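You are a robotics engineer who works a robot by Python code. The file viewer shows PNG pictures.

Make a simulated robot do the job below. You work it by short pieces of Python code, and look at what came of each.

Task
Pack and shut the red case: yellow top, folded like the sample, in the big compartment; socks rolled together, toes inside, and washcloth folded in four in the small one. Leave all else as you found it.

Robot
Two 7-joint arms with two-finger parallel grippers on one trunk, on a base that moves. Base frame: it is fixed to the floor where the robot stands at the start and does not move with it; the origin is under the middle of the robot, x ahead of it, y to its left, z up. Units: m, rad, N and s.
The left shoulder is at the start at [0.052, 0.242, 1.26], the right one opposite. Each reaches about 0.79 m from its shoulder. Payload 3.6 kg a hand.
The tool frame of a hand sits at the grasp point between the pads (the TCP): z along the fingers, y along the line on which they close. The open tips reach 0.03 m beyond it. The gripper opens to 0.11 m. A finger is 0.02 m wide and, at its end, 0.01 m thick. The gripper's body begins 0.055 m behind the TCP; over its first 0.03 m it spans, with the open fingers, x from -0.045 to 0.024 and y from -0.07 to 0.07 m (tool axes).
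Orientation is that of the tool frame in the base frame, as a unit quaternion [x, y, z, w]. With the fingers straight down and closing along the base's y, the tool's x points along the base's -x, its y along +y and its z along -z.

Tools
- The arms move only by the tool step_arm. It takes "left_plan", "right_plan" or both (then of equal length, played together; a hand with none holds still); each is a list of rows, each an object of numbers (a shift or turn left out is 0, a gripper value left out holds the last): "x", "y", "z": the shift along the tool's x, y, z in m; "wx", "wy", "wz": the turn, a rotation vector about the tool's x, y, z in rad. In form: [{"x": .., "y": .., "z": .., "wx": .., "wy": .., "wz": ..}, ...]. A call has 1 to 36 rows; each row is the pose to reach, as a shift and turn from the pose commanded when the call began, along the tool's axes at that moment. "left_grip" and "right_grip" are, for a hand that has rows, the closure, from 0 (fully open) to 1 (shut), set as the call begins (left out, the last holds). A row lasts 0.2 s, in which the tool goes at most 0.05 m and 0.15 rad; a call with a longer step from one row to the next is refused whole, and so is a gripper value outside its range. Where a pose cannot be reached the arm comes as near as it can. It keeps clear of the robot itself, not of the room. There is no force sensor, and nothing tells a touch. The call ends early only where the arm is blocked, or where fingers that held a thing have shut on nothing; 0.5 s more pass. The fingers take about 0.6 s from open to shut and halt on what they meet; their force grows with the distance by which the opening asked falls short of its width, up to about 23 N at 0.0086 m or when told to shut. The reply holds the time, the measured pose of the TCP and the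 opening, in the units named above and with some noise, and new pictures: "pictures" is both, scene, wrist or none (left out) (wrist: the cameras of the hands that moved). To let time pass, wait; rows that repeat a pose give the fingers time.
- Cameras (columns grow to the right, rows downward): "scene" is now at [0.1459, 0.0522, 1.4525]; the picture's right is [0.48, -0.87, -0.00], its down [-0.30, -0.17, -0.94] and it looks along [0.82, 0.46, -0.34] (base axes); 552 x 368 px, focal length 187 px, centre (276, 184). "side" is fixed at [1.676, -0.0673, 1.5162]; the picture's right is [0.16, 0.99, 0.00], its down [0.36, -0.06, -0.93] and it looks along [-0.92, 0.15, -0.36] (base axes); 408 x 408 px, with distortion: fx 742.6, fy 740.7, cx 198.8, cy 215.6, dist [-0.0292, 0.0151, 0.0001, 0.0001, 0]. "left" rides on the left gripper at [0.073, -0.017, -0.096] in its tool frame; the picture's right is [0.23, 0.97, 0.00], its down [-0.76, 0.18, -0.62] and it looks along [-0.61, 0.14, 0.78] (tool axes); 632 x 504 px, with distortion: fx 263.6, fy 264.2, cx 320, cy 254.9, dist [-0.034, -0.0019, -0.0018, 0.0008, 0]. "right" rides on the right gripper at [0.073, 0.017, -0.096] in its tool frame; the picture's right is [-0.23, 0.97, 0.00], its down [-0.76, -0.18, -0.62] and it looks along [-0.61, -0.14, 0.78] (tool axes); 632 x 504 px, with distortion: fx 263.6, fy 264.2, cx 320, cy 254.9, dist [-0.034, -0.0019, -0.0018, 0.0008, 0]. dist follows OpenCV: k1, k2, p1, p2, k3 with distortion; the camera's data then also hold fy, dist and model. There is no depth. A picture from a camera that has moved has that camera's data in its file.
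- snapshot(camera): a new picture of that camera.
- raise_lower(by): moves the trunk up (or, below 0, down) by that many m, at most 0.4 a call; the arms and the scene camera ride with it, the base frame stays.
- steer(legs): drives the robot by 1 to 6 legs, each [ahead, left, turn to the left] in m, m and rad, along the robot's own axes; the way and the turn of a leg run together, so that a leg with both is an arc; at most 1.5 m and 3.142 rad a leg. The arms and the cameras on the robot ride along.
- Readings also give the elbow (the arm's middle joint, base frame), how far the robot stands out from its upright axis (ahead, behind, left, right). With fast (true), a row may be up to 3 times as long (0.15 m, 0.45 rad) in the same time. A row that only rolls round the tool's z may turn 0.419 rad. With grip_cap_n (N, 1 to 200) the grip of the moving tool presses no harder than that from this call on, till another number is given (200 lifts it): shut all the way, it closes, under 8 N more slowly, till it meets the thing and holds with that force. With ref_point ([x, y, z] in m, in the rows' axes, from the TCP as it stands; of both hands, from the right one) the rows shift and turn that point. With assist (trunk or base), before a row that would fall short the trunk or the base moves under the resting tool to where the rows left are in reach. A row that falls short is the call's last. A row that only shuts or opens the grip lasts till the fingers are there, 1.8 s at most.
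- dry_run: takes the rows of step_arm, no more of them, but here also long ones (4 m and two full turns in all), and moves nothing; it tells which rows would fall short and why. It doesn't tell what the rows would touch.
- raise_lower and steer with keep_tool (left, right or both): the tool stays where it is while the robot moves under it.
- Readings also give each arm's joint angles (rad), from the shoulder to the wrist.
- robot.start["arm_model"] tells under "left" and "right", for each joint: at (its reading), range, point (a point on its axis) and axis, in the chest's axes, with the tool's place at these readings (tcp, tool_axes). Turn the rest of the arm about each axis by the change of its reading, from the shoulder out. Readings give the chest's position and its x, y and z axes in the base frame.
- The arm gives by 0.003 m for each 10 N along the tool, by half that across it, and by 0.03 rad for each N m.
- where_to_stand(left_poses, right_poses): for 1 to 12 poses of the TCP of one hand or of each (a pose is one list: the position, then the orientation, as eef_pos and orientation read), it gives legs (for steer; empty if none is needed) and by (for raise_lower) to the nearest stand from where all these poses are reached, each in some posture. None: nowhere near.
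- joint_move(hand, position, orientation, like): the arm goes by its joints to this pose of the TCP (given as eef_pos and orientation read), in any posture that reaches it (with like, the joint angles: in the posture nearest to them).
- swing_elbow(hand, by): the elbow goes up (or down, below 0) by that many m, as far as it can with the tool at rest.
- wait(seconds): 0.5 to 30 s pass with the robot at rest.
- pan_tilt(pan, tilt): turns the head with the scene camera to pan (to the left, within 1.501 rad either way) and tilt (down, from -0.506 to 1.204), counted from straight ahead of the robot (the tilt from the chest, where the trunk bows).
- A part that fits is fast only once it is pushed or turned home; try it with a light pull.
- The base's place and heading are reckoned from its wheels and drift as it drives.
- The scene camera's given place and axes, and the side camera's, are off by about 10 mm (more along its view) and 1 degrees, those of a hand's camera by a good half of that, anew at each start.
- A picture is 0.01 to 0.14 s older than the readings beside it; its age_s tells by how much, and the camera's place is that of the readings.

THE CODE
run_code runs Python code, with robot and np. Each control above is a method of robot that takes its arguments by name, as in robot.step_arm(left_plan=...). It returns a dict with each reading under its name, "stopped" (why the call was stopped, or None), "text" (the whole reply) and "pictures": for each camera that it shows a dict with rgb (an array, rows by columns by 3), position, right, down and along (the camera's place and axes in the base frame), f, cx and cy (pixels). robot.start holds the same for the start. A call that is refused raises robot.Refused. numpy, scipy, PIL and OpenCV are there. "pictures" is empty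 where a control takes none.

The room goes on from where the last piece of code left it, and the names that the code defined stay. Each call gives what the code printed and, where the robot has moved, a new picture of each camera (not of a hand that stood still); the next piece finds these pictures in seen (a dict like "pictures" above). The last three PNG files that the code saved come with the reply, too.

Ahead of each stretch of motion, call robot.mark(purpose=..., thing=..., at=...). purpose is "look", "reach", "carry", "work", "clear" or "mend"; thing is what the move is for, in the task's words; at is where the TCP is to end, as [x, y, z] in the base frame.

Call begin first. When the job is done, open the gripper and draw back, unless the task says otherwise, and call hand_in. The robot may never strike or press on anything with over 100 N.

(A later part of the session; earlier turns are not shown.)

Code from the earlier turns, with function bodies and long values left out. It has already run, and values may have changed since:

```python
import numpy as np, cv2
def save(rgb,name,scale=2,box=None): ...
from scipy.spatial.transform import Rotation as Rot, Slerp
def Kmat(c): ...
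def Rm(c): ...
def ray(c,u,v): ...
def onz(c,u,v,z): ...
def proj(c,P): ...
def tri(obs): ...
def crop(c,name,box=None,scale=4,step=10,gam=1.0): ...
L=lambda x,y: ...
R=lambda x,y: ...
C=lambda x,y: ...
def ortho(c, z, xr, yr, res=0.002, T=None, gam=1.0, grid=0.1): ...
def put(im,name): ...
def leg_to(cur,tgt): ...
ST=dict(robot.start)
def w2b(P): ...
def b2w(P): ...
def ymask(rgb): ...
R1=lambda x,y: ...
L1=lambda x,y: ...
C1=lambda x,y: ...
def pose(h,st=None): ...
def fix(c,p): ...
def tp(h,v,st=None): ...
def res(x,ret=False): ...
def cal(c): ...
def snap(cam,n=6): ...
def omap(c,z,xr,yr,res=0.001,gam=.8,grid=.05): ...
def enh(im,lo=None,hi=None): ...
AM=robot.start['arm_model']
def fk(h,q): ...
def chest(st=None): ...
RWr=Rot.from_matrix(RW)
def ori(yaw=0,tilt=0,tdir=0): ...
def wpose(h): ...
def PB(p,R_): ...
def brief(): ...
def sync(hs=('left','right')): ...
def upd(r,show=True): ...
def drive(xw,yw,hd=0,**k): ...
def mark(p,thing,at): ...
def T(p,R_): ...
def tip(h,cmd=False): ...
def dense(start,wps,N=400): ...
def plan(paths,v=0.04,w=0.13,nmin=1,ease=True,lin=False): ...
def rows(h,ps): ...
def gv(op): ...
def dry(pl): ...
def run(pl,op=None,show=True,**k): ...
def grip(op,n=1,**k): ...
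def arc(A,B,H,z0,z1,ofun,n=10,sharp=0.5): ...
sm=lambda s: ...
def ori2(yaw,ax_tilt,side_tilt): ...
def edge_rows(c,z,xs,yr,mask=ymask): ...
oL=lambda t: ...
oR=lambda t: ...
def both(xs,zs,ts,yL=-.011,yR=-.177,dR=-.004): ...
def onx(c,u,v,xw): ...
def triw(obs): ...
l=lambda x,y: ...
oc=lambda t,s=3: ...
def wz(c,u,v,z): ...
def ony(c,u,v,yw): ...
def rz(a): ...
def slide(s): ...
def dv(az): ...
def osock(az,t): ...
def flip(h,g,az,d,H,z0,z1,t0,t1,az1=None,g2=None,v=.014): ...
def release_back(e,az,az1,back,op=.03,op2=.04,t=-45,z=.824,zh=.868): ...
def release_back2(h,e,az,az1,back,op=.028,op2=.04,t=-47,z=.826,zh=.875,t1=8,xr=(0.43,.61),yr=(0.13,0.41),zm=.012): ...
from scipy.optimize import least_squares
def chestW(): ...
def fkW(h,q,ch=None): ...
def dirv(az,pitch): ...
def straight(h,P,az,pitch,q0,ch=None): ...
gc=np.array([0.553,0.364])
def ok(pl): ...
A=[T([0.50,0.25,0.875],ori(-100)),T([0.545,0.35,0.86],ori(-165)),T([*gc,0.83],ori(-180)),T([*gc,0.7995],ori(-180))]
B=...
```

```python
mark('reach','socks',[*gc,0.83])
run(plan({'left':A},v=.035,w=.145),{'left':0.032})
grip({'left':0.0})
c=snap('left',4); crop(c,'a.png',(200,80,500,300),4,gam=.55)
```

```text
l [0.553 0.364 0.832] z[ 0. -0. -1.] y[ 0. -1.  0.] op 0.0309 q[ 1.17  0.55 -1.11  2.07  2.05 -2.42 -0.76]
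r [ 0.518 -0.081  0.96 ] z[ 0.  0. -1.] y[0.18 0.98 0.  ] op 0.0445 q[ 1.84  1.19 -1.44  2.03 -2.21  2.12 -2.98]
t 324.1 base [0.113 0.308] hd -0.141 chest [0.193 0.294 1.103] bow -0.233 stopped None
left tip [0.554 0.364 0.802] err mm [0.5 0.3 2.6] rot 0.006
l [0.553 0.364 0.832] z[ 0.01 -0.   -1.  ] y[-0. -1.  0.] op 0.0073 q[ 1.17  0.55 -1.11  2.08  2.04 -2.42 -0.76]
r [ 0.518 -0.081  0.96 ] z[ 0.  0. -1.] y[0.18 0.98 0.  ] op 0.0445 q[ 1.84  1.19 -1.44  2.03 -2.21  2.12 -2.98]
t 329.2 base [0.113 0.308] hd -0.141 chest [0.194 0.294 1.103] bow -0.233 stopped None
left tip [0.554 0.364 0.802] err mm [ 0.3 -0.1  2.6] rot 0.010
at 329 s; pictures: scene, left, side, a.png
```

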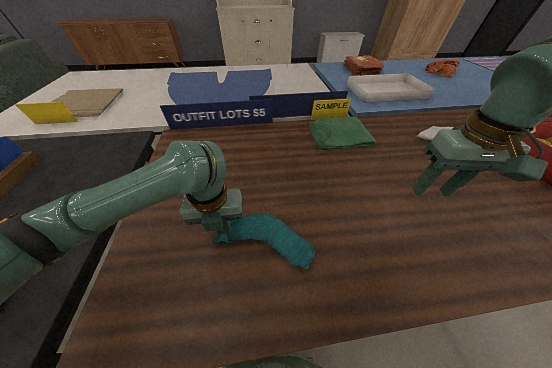

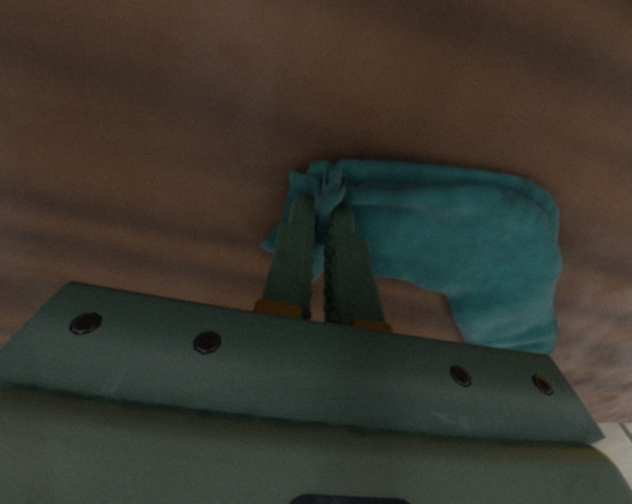

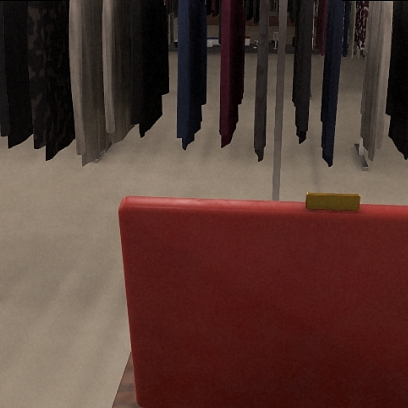

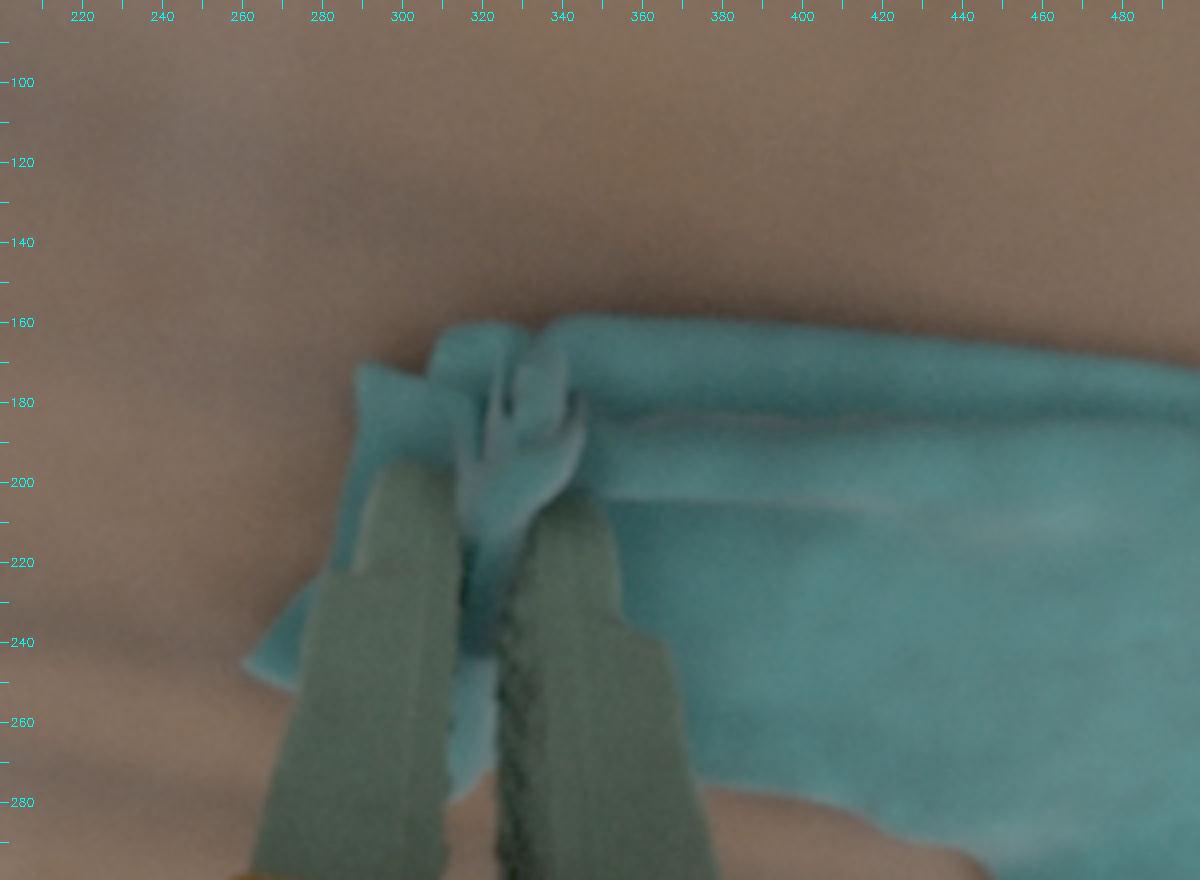

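```python
mark('carry','socks',[0.655,0.345,1.22])
pl=plan({'left':[T([0.57,0.345,0.90],ori(-168,5,-25)),T([0.635,0.34,1.01],ori(-130,18,-25)),T([0.655,0.345,1.08],ori(-117,26,-25)),T([0.655,0.345,1.19],ori(-115,32,-25))]},v=.028)
run(pl)
P=np.array([0.59,0.21,0.95])
x=straight('right',P,65,14,ST['right_joint angles'])
def rollto(x,J5,J7):
    return fkW('right',list(x)+[J5,0,J7])
best=min(np.linspace(0,0.7,141),key=lambda a:abs(rollto(x,-2.8+a,-2.9+a)[1].apply([0,1,0])[2]))
q0=list(x)+[-2.8+best,0,-2.9+best]
p,R_,pts=fkW('right',q0); print(q0,p,R_.as_matrix().T,pts[3])
```

```text
l [0.64  0.353 1.216] z[ 0.48 -0.23 -0.84] y[ 0.77 -0.36  0.53] op 0.0069 q[ 2.18  0.54 -1.09  1.74  2.4  -2.32  0.2 ]
r [ 0.519 -0.081  0.96 ] z[ 0.  0. -1.] y[0.18 0.98 0.  ] op 0.0445 q[ 1.84  1.19 -1.44  2.03 -2.21  2.12 -2.98]
t 333.1 base [0.113 0.308] hd -0.141 chest [0.195 0.294 1.102] bow -0.235 stopped None
left tip [0.654 0.346 1.191] err mm [-0.9  1.   0.9] rot 0.006
[np.float64(1.725231501359415), np.float64(0.8704993596240205), np.float64(-1.827455861383631), np.float64(2.109597132231664), np.float64(-2.415), 0, np.float64(-2.5149999999999997)] [0.59 0.21 0.95] [[-0.099 -0.221 -0.97 ]
 [-0.907  0.422 -0.003]
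 [ 0.41   0.879 -0.242]] [ 0.369 -0.197  1.072]
at 333 s; pictures: scene, left, side
```

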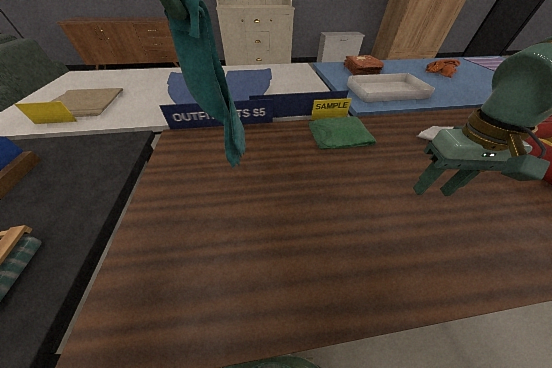

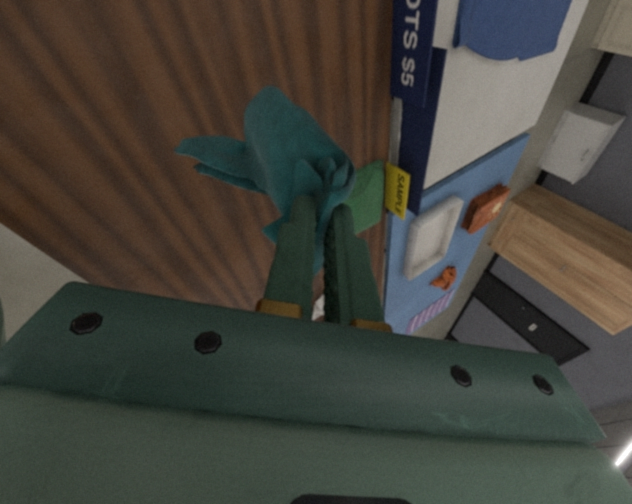

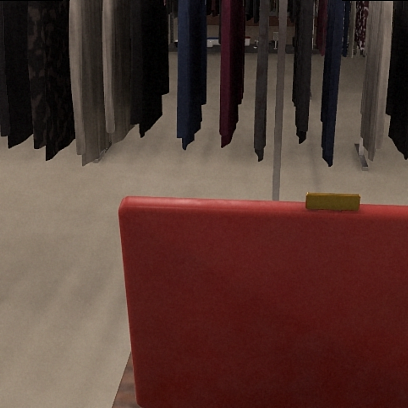

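```python
import time
ims=[]
for i in range(4):
    s=snap('scene',1); l=snap('left',1)
    ims.append(np.vstack([cv2.resize(s['rgb'][0:190,150:290],None,fx=2.2,fy=2.2,interpolation=cv2.INTER_CUBIC)[:, :300],cv2.resize(l['rgb'][60:260,140:380],None,fx=1.25,fy=1.25)]))
    time.sleep(0.5)
put((255*(np.hstack(ims)/255.)**.6).astype(np.uint8),'a.png')
S={k:snap(k,3) for k in('left','scene')}
crop(S['left'],'b.png',(140,60,380,260),5,gam=.55)
crop(S['scene'],'c.png',(150,0,290,190),5,gam=.55)
```

```text
at 334 s; pictures: a.png, b.png, c.png
```

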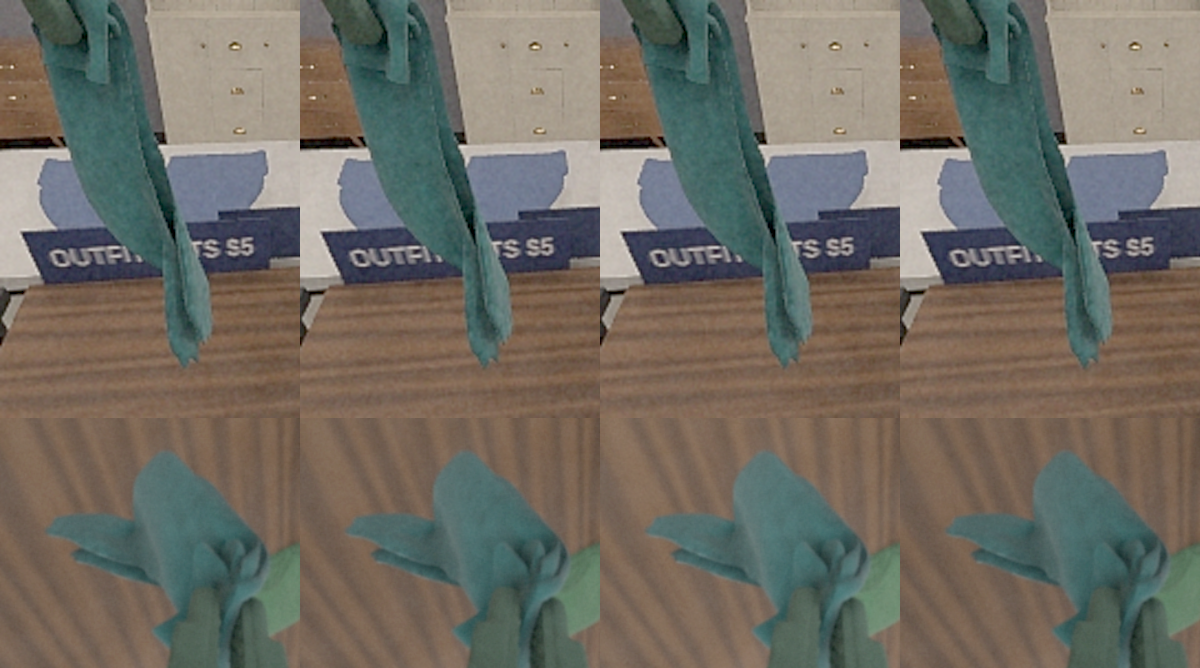

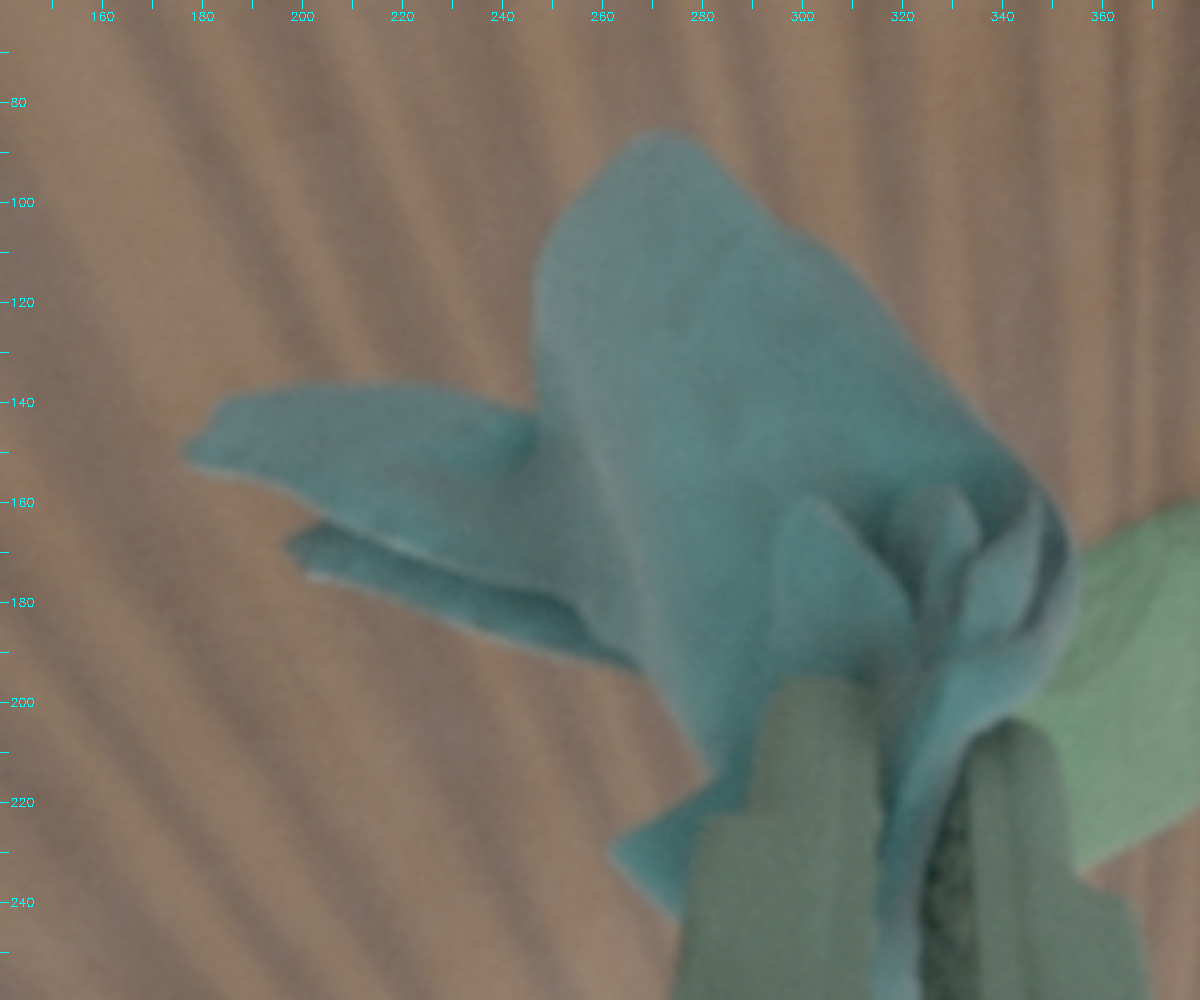

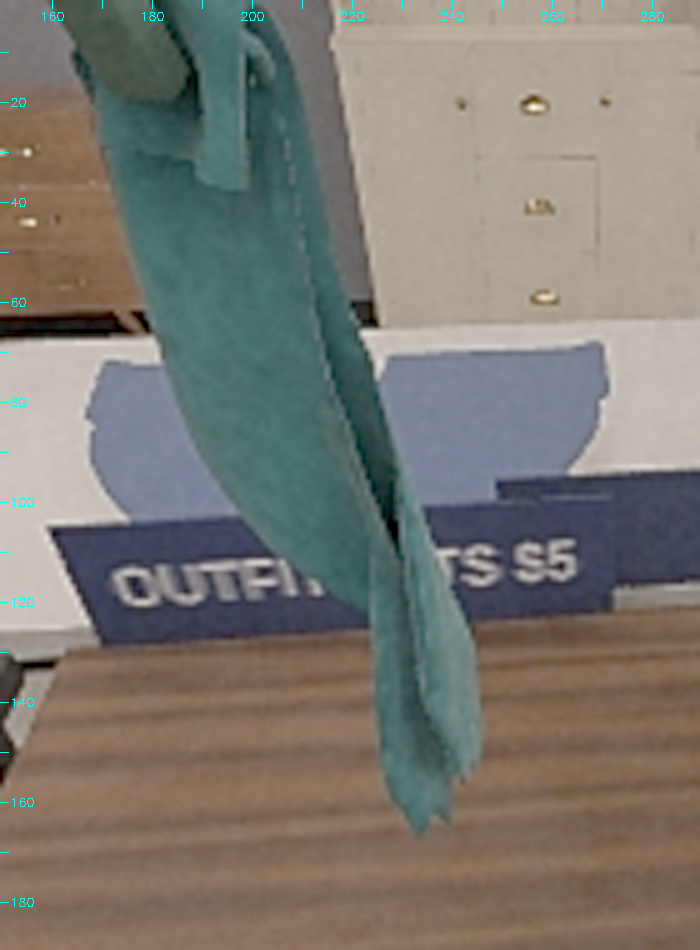

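```python
cs,cl=S['scene'],S['left']
for a,b in [((233,166),(177,151)),((239,163),(184,140)),((243,155),(197,169)),((240,154),(201,174)),((246,140),(210,166)),((226,145),(195,155)),((226,145),(215,137)),((224,121),(247,142)),((232,125),(250,179)),((190,90),(272,87))]:
    print(a,b,triw([(cs,*a),(cl,*b)]))
print(b2w(np.array(cs['position'])),b2w(np.array(cl['position'])))
```

```text
(233, 166) (177, 151) (array([0.601, 0.313, 0.968]), [array([-0.1,  0.1]), array([0.3, 0.2])])
(239, 163) (184, 140) (array([0.616, 0.309, 0.957]), [array([-3.1,  2.1]), array([6. , 5.2])])
(243, 155) (197, 169) (array([0.611, 0.293, 0.985]), [array([-0.7,  0.6]), array([1.3, 1.1])])
(240, 154) (201, 174) (array([0.61 , 0.294, 0.992]), [array([ 1.2, -1. ]), array([-2.4, -1.9])])
(246, 140) (210, 166) (array([0.627, 0.29 , 1.002]), [array([-3.8,  3. ]), array([6.8, 6.5])])
(226, 145) (195, 155) (array([0.616, 0.32 , 1.008]), [array([-0.,  0.]), array([-0., -0.])])
(226, 145) (215, 137) (array([0.642, 0.322, 0.991]), [array([ 0.7, -0.6]), array([-1.5, -1.4])])
(224, 121) (247, 142) (array([0.665, 0.321, 1.029]), [array([ 0.2, -0.2]), array([-0.4, -0.5])])
(232, 125) (250, 179) (array([0.648, 0.298, 1.037]), [array([ 3.6, -3.9]), array([-7.8, -6.8])])
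(190, 90) (272, 87) (array([0.687, 0.373, 1.08 ]), [array([-0.3,  0.2]), array([0.7, 0.8])])
[0.316 0.277 1.239] [0.612 0.446 1.288]
at 334 s; pictures: none, as the robot has not moved
```

```python
def post(P,pitch,az=60,roll=0.,q=None):
    x=straight('right',np.array(P),az,pitch,ST['right_joint angles'] if q is None else q)
    aa=np.linspace(-0.1,1.3,281)
    best=min(aa,key=lambda a:abs(rollto(x,-2.8+a,-2.9+a)[1].apply([0,1,0])[2]))
    q0=np.r_[x,-2.8+best+roll/2,0,-2.9+best+roll/2]
    p,R_,pts=fkW('right',q0); d=R_.apply([0,0,1])
    print('q',q0,'p',p,'az %.0f pitch %.0f'%(np.degrees(np.arctan2(d[1],d[0])),-np.degrees(np.arcsin(d[2]))),'elbow',pts[3],'toolx',R_.apply([1,0,0]))
    return q0,p,R_
for P in([0.57,0.22,0.97],[0.58,0.18,0.96],[0.60,0.16,0.96],[0.56,0.16,0.96]):
    post(P,38)
for P in([0.59,0.21,0.95],[0.60,0.16,0.95]):
    post(P,11); post(P,22)
```

```text
q [ 2.493  0.524 -2.419  2.172 -2.15   0.    -2.25 ] p [0.572 0.218 0.97 ] az 66 pitch 38 elbow [ 0.389 -0.118  1.258] toolx [-0.254 -0.561 -0.788]
q [-0.608  2.466  0.608  2.229 -2.19   0.    -2.29 ] p [0.569 0.162 0.959] az 61 pitch 38 elbow [ 0.359 -0.157  1.248] toolx [-0.301 -0.535 -0.789]
q [-0.61   2.466  0.593  2.178 -2.175  0.    -2.275] p [0.59  0.148 0.959] az 57 pitch 38 elbow [ 0.359 -0.157  1.247] toolx [-0.336 -0.515 -0.789]
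q [-0.589  2.449  0.592  2.257 -2.195  0.    -2.295] p [0.561 0.159 0.96 ] az 61 pitch 38 elbow [ 0.353 -0.161  1.249] toolx [-0.299 -0.538 -0.788]
q [ 1.604  0.889 -1.717  2.108 -2.44   0.    -2.54 ] p [0.591 0.209 0.95 ] az 64 pitch 11 elbow [ 0.361 -0.2    1.049] toolx [-0.086 -0.17  -0.982]
q [ 2.01   0.796 -2.08   2.107 -2.34   0.    -2.44 ] p [0.592 0.208 0.95 ] az 66 pitch 22 elbow [ 0.384 -0.184  1.131] toolx [-0.15  -0.343 -0.927]
q [ 1.566  1.014 -1.676  2.128 -2.445  0.    -2.545] p [0.6   0.161 0.95 ] az 58 pitch 11 elbow [ 0.327 -0.221  1.049] toolx [-0.1   -0.162 -0.982]
q [ 2.043  0.92  -2.125  2.128 -2.34   0.    -2.44 ] p [0.6  0.16 0.95] az 60 pitch 22 elbow [ 0.352 -0.208  1.131] toolx [-0.192 -0.322 -0.927]
at 334 s; pictures: none, as the robot has not moved
```

```python
mark('carry','socks',[0.608,0.323,1.2])
pl=plan({'left':[T([0.608,0.323,1.175],ori(-66,15,24))]},v=.012,w=.08)
r=robot.dry_run(left_plan=rows('left',pl['left'])); print(r['text'][:200])
if 'every row' in r['text']:
    run(pl)
    time.sleep(1.5)
    S={k:snap(k,3) for k in('left','scene')}
    crop(S['left'],'b.png',(180,40,420,260),5,gam=.55)
    crop(S['scene'],'c.png',(150,0,310,200),5,gam=.55)
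```

```text
every row is in reach
l [0.602 0.321 1.205] z[ 0.24  0.1  -0.97] y[0.88 0.4  0.26] op 0.0067 q[ 2.57  0.31 -1.65  1.48  2.87 -2.31  0.99]
r [ 0.519 -0.081  0.96 ] z[ 0.  0. -1.] y[0.18 0.98 0.  ] op 0.0445 q[ 1.84  1.19 -1.44  2.03 -2.21  2.12 -2.98]
t 337.6 base [0.113 0.308] hd -0.141 chest [0.194 0.294 1.102] bow -0.234 stopped None
left tip [0.609 0.324 1.176] err mm [1.  0.8 1. ] rot 0.008
at 338 s; pictures: scene, left, side, b.png, c.png
```

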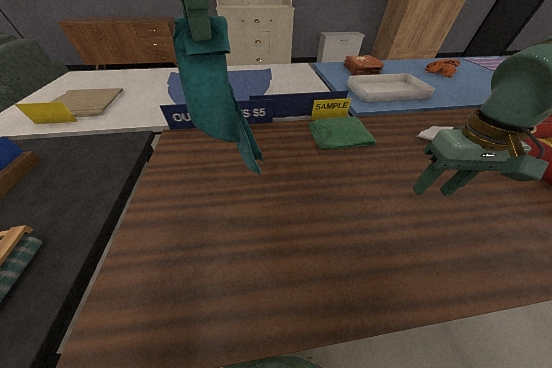

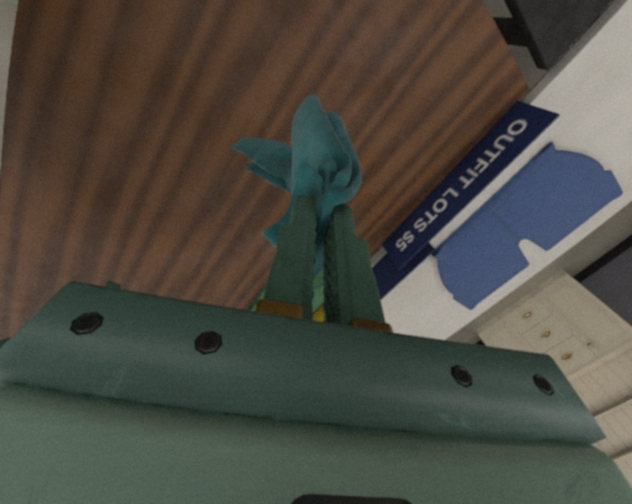

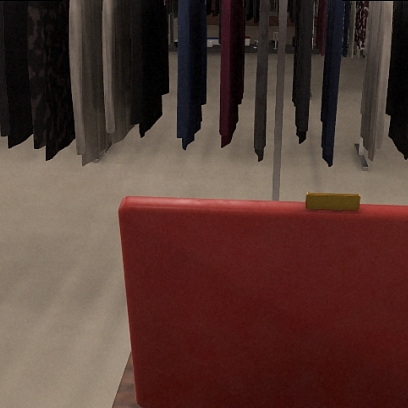

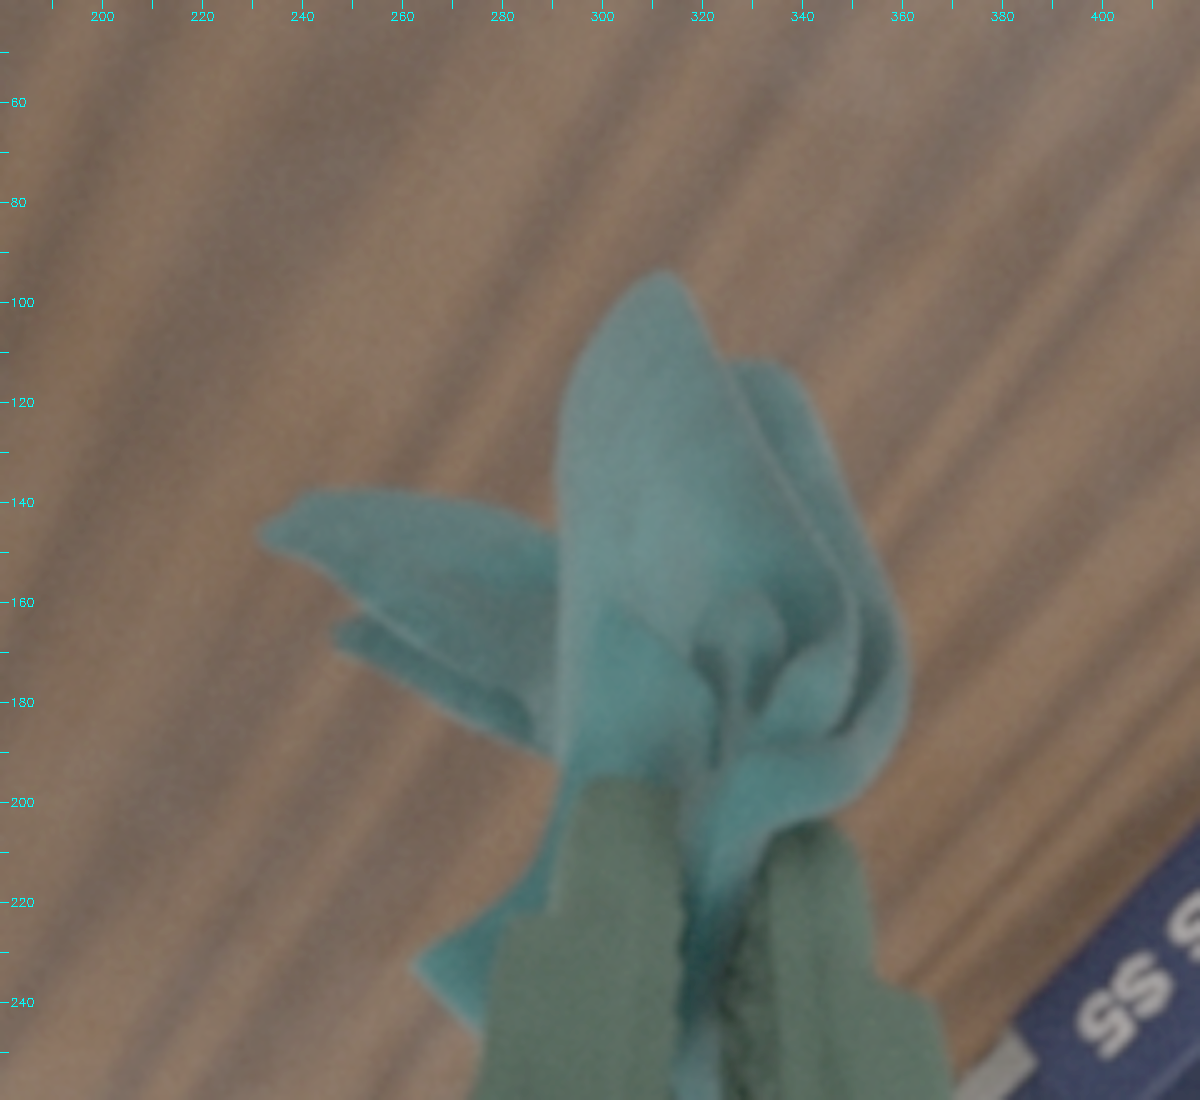

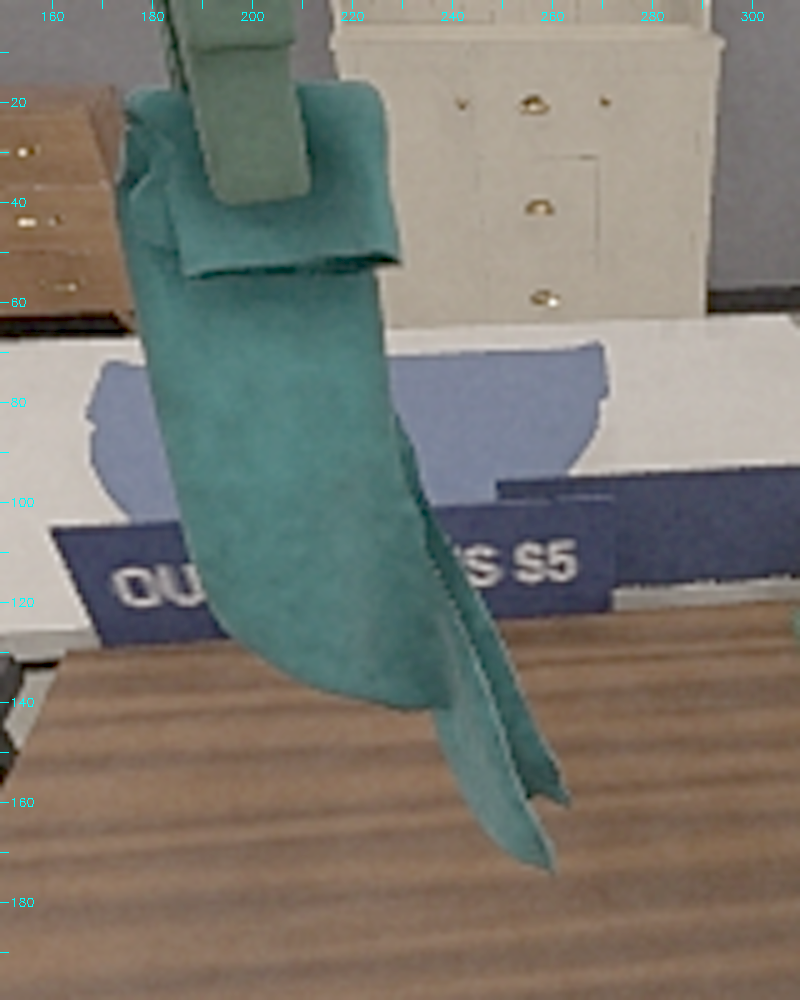

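```python
cs,cl=S['scene'],S['left']
def epi(c1,uv,c2,zs):
    for z in zs:
        p=wz(c1,*uv,z); 
        print('  z',z,p,'->',np.round(proj(cal(c2),w2b(p)),1) if 'proj' in globals() else '')
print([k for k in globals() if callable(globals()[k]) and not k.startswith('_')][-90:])
for a,b in [((260,174),(231,147)),((252,170),(243,138)),((263,160),(246,167)),((255,159),(254,163)),((241,150),(275,140)),((237,142),(290,148)),((250,148),(270,173)),((195,127),(312,94)),((238,123),(286,185))]:
    print(a,b,triw([(cs,*a),(cl,*b)]))
```

```text
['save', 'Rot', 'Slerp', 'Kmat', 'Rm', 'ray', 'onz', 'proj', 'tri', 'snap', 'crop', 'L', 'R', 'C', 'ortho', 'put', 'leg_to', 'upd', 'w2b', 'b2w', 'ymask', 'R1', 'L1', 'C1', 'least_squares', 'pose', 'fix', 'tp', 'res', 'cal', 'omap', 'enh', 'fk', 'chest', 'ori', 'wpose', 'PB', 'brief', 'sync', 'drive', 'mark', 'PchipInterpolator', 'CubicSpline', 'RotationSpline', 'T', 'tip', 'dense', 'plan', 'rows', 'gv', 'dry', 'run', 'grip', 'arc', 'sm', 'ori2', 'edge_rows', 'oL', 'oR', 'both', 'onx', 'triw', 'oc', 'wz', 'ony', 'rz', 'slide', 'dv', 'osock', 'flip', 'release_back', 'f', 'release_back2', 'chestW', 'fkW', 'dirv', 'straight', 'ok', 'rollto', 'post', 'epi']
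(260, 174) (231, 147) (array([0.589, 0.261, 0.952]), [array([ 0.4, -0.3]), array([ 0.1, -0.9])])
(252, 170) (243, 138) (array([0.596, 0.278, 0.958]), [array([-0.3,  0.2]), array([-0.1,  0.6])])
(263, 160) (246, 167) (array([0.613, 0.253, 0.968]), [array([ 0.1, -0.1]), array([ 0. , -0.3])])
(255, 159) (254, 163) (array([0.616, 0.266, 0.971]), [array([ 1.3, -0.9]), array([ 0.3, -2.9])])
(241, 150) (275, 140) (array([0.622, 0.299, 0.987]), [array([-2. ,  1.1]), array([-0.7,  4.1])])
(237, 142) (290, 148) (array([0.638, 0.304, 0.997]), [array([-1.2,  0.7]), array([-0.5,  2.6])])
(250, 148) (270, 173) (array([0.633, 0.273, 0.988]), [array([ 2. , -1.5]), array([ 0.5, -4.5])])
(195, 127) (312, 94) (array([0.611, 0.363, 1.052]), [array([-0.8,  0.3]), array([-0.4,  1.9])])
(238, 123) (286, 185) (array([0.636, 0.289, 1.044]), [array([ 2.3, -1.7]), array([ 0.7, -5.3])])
at 338 s; pictures: none, as the robot has not moved
```

```python
for yaw,t,td in [(-110,32,45),(-110,30,35),(-100,30,45),(-110,28,20)]:
    pl=plan({'left':[T([0.612,0.315,1.17],ori(yaw,t,td))]},v=.012,w=.08)
    r=robot.dry_run(left_plan=rows('left',pl['left'])); print(yaw,t,td,r['text'][:200])
    if 'every row' in r['text']: break
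if 'every row' in r['text']:
    mark('carry','socks',[0.612,0.315,1.2])
    run(pl)
    time.sleep(1.5)
    S={k:snap(k,3) for k in('left','scene')}
    crop(S['left'],'b.png',(140,0,400,260),4,gam=.55)
    crop(S['scene'],'c.png',(150,0,310,200),5,gam=.55)
```

```text
-110 32 45 left hand would fall short: row 2, 3, 4, 5, 6, 7, 8, 9 (row 2: joint 5 at its end (1 is at the shoulder); short by 0.003 m and 0.07 rad; another posture of the arm reaches the last pose; with assist t
-110 30 35 every row is in reach
l [0.599 0.307 1.197] z[ 0.41  0.28 -0.87] y[ 0.88 -0.38  0.29] op 0.0067 q[ 2.6   0.2  -1.68  1.54  2.79 -2.42  0.38]
r [ 0.519 -0.081  0.96 ] z[ 0.  0. -1.] y[0.18 0.98 0.  ] op 0.0445 q[ 1.85  1.19 -1.44  2.03 -2.21  2.12 -2.98]
t 340.6 base [0.113 0.308] hd -0.141 chest [0.195 0.294 1.102] bow -0.235 stopped None
left tip [0.612 0.315 1.171] err mm [-0.4  0.2  0.8] rot 0.007
at 341 s; pictures: scene, left, side, b.png, c.png
```

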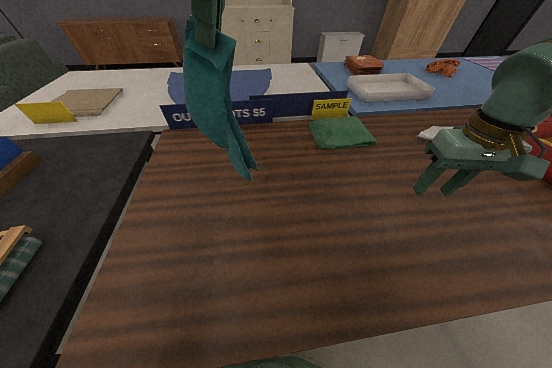

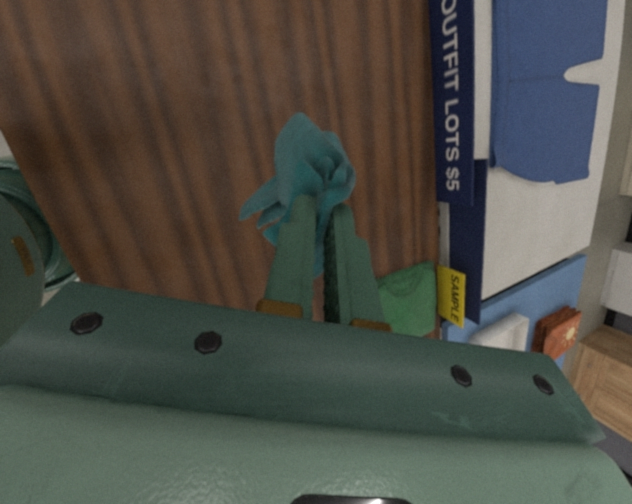

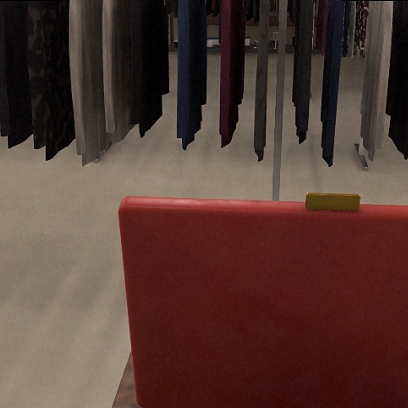

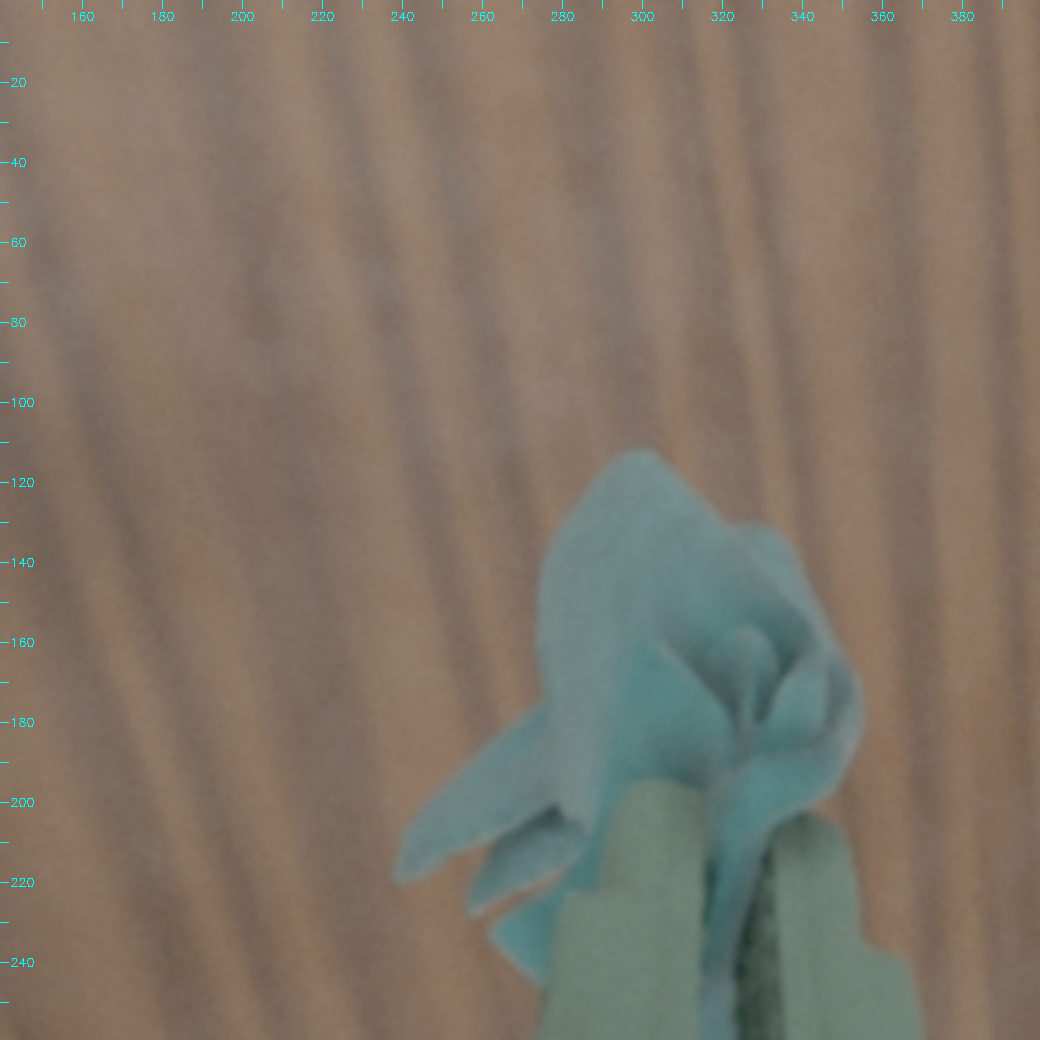

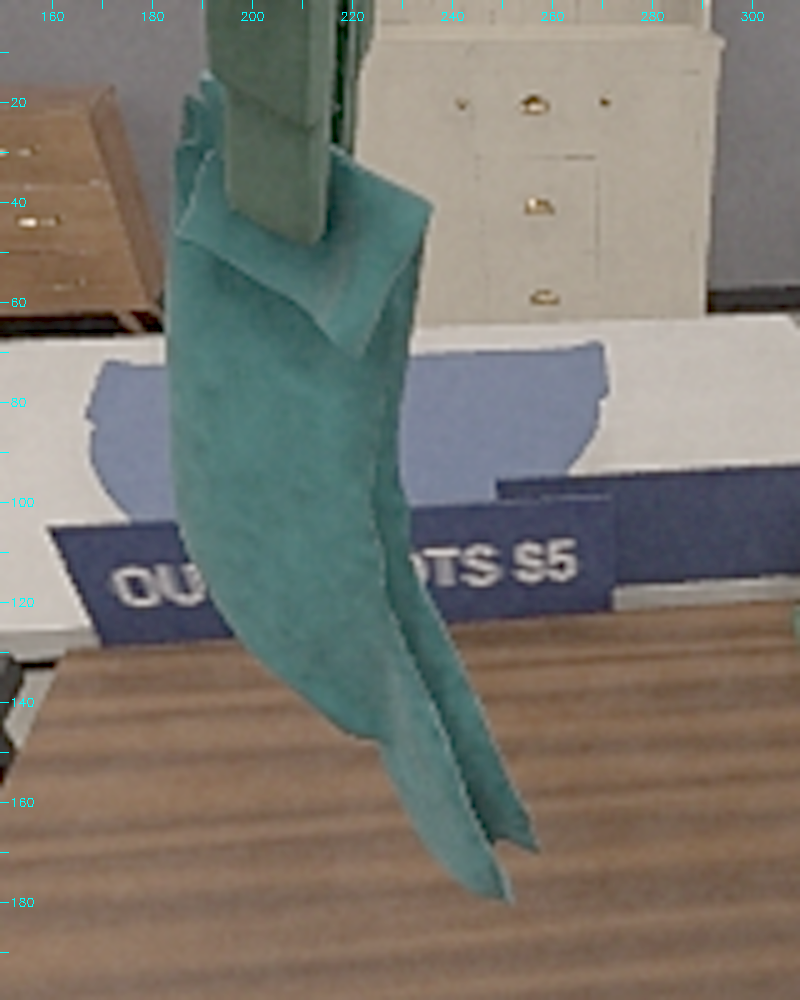

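```python
cs,cl=S['scene'],S['left']
Q=[]
for a,b in [((252,181),(238,220)),((243,177),(242,205)),((257,170),(258,228)),((249,168),(262,215)),((233,164),(256,190)),((226,148),(275,176)),((247,146),(285,210)),((190,115),(300,112))]:
    r=triw([(cs,*a),(cl,*b)]); Q.append(r[0]); print(a,b,r)
```

```text
(252, 181) (238, 220) (array([0.581, 0.28 , 0.941]), [array([-0.6,  0.2]), array([0.5, 0.9])])
(243, 177) (242, 205) (array([0.592, 0.298, 0.944]), [array([-0.7,  0.3]), array([0.6, 1.1])])
(257, 170) (258, 228) (array([0.603, 0.267, 0.95 ]), [array([ 0.1, -0. ]), array([-0. , -0.1])])
(249, 168) (262, 215) (array([0.612, 0.283, 0.949]), [array([ 0.3, -0.1]), array([-0.2, -0.4])])
(233, 164) (256, 190) (array([0.611, 0.315, 0.964]), [array([-0.5,  0.2]), array([0.5, 0.8])])
(226, 148) (275, 176) (array([0.633, 0.326, 0.988]), [array([-1.1,  0.4]), array([1. , 1.9])])
(247, 146) (285, 210) (array([0.636, 0.285, 0.986]), [array([-1.2,  0.5]), array([1., 2.])])
(190, 115) (300, 112) (array([0.655, 0.379, 1.05 ]), [array([-1.2,  0.2]), array([1.1, 2.4])])
at 341 s; pictures: none, as the robot has not moved
```

```python
def Rhor(az,pitch,camup):
    z=dirv(az,pitch); y=np.r_[dv(az+90),0]*(-1 if camup else 1); x=np.cross(y,z)
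    return Rot.from_matrix(np.c_[x,y,z])
def ikW(h,p,R_,q0,elz=None,wq=0.002):
    lo=np.array(AM[h]['range'])[:,0]+.03; hi=np.array(AM[h]['range'])[:,1]-.03
    q0=np.clip(np.array(q0,float),lo+.01,hi-.01)
    def r(q):
        pp,RR,pts=fkW(h,q)
        return np.r_[(pp-p)*10,(R_.inv()*RR).as_rotvec()*2,wq*(q-q0),0 if elz is None else (pts[3][2]-elz)*.5]
    s=least_squares(r,q0,bounds=(lo,hi)); pp,RR,pts=fkW(h,s.x)
    return s.x,np.linalg.norm(pp-p),(R_.inv()*RR).magnitude(),pts[3]
Pg=np.array([0.599,0.277,0.974])
for camup in(False,True):
    Rg=Rhor(52,40,camup); print('camup',camup,Rg.apply([1,0,0]))
    for j5,j6 in [(-2.5,.5),(-1,.5),(0.5,-.5),(-2.5,-.5),(2,.5),(2,-.5)]:
        for back in (0,0.07):
            q,e1,e2,el=ikW('right',Pg-back*dirv(52,40),Rg,[1.9,.7,-1.9,2,j5,j6,(-4.8 if not camup else -1.7)-j5],1.12)
            if e1<.001 and e2<.01: print(back,q,el)
```

```text
camup False [-0.396 -0.507 -0.766]
0 [ 1.898  0.529 -1.672  2.109 -2.356  0.903 -2.576] [ 0.442 -0.118  1.12 ]
0.07 [ 1.887  0.701 -1.493  2.269 -2.24   1.052 -2.725] [ 0.409 -0.161  1.12 ]
0 [ 1.898  0.529 -1.672  2.109 -2.356  0.903 -2.576] [ 0.442 -0.118  1.12 ]
0.07 [ 1.887  0.701 -1.493  2.269 -2.239  1.052 -2.725] [ 0.409 -0.161  1.12 ]
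0 [ 1.898  0.529 -1.672  2.109 -2.356  0.903 -2.576] [ 0.442 -0.118  1.12 ]
0.07 [ 1.887  0.701 -1.493  2.269 -2.239  1.052 -2.725] [ 0.409 -0.161  1.12 ]
0 [ 2.63   0.126 -2.478  2.109  2.832  0.287 -0.601] [ 0.404 -0.001  1.31 ]
0.07 [ 2.811  0.297 -2.511  2.268  2.832  0.185 -0.57 ] [ 0.351 -0.048  1.341]
0 [ 2.63   0.126 -2.478  2.109  2.832  0.287 -0.601] [ 0.404 -0.001  1.31 ]
0.07 [ 2.811  0.297 -2.511  2.268  2.832  0.185 -0.57 ] [ 0.351 -0.048  1.341]
camup True [0.396 0.507 0.766]
0 [ 1.898  0.528 -1.672  2.109 -2.356  0.904  0.566] [ 0.442 -0.118  1.12 ]
0.07 [ 1.887  0.7   -1.492  2.269 -2.24   1.053  0.416] [ 0.409 -0.161  1.12 ]
0 [ 1.897  0.528 -1.671  2.109 -2.356  0.904  0.565] [ 0.442 -0.118  1.12 ]
0.07 [ 1.887  0.7   -1.492  2.269 -2.24   1.053  0.416] [ 0.409 -0.161  1.12 ]
0 [ 1.898  0.529 -1.672  2.109  1.262 -0.903 -2.1  ] [ 0.442 -0.118  1.12 ]
0.07 [ 1.887  0.701 -1.493  2.269  1.468 -1.052 -2.16 ] [ 0.409 -0.161  1.12 ]
0 [ 1.898  0.528 -1.672  2.109 -2.356  0.903  0.566] [ 0.442 -0.118  1.12 ]
0.07 [ 1.887  0.7   -1.493  2.269 -2.24   1.053  0.417] [ 0.409 -0.161  1.12 ]
0 [ 1.898  0.529 -1.672  2.109  1.262 -0.903 -2.1  ] [ 0.442 -0.118  1.12 ]
0.07 [ 1.887  0.701 -1.493  2.269  1.468 -1.052 -2.16 ] [ 0.409 -0.161  1.12 ]
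0 [ 1.898  0.529 -1.672  2.109  1.262 -0.903 -2.1  ] [ 0.442 -0.118  1.12 ]
0.07 [ 1.887  0.701 -1.493  2.269  1.468 -1.053 -2.16 ] [ 0.409 -0.161  1.12 ]
at 341 s; pictures: none, as the robot has not moved
```

```python
Rg=Rhor(52,40,False); dg=dirv(52,40)
pl=plan({'right':[(np.array([0.525,0.08,1.01]),ori(-33,28,55)),(Pg-0.075*dg,Rg)]},v=.04)
r=robot.dry_run(right_plan=rows('right',pl['right'])); print(r['text'][:300])
if 'every row' in r['text']:
    mark('reach','socks',Pg)
    run(pl,{'right':0.075})
    S={k:snap(k,3) for k in('left','scene','right')}
    crop(S['right'],'a.png',(200,100,460,340),4,gam=.55)
    crop(S['left'],'b.png',(140,100,400,330),4,gam=.55)
    crop(S['scene'],'c.png',(170,60,370,220),5,gam=.55)
```

```text
every row is in reach
l [0.6   0.307 1.197] z[ 0.41  0.28 -0.87] y[ 0.88 -0.38  0.29] op 0.0067 q[ 2.59  0.2  -1.68  1.55  2.78 -2.42  0.38]
r [0.564 0.231 1.022] z[ 0.47  0.6  -0.64] y[-0.79  0.62 -0.  ] op 0.0745 q[ 1.7   0.69 -1.28  2.28 -2.31  1.23 -2.86]
t 345.3 base [0.113 0.308] hd -0.141 chest [0.194 0.294 1.103] bow -0.233 stopped None
right tip [0.578 0.249 1.003] err mm [ 0.4 -0.5  0.1] rot 0.004
at 347 s; pictures: scene, right, side, a.png, b.png, c.png
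```

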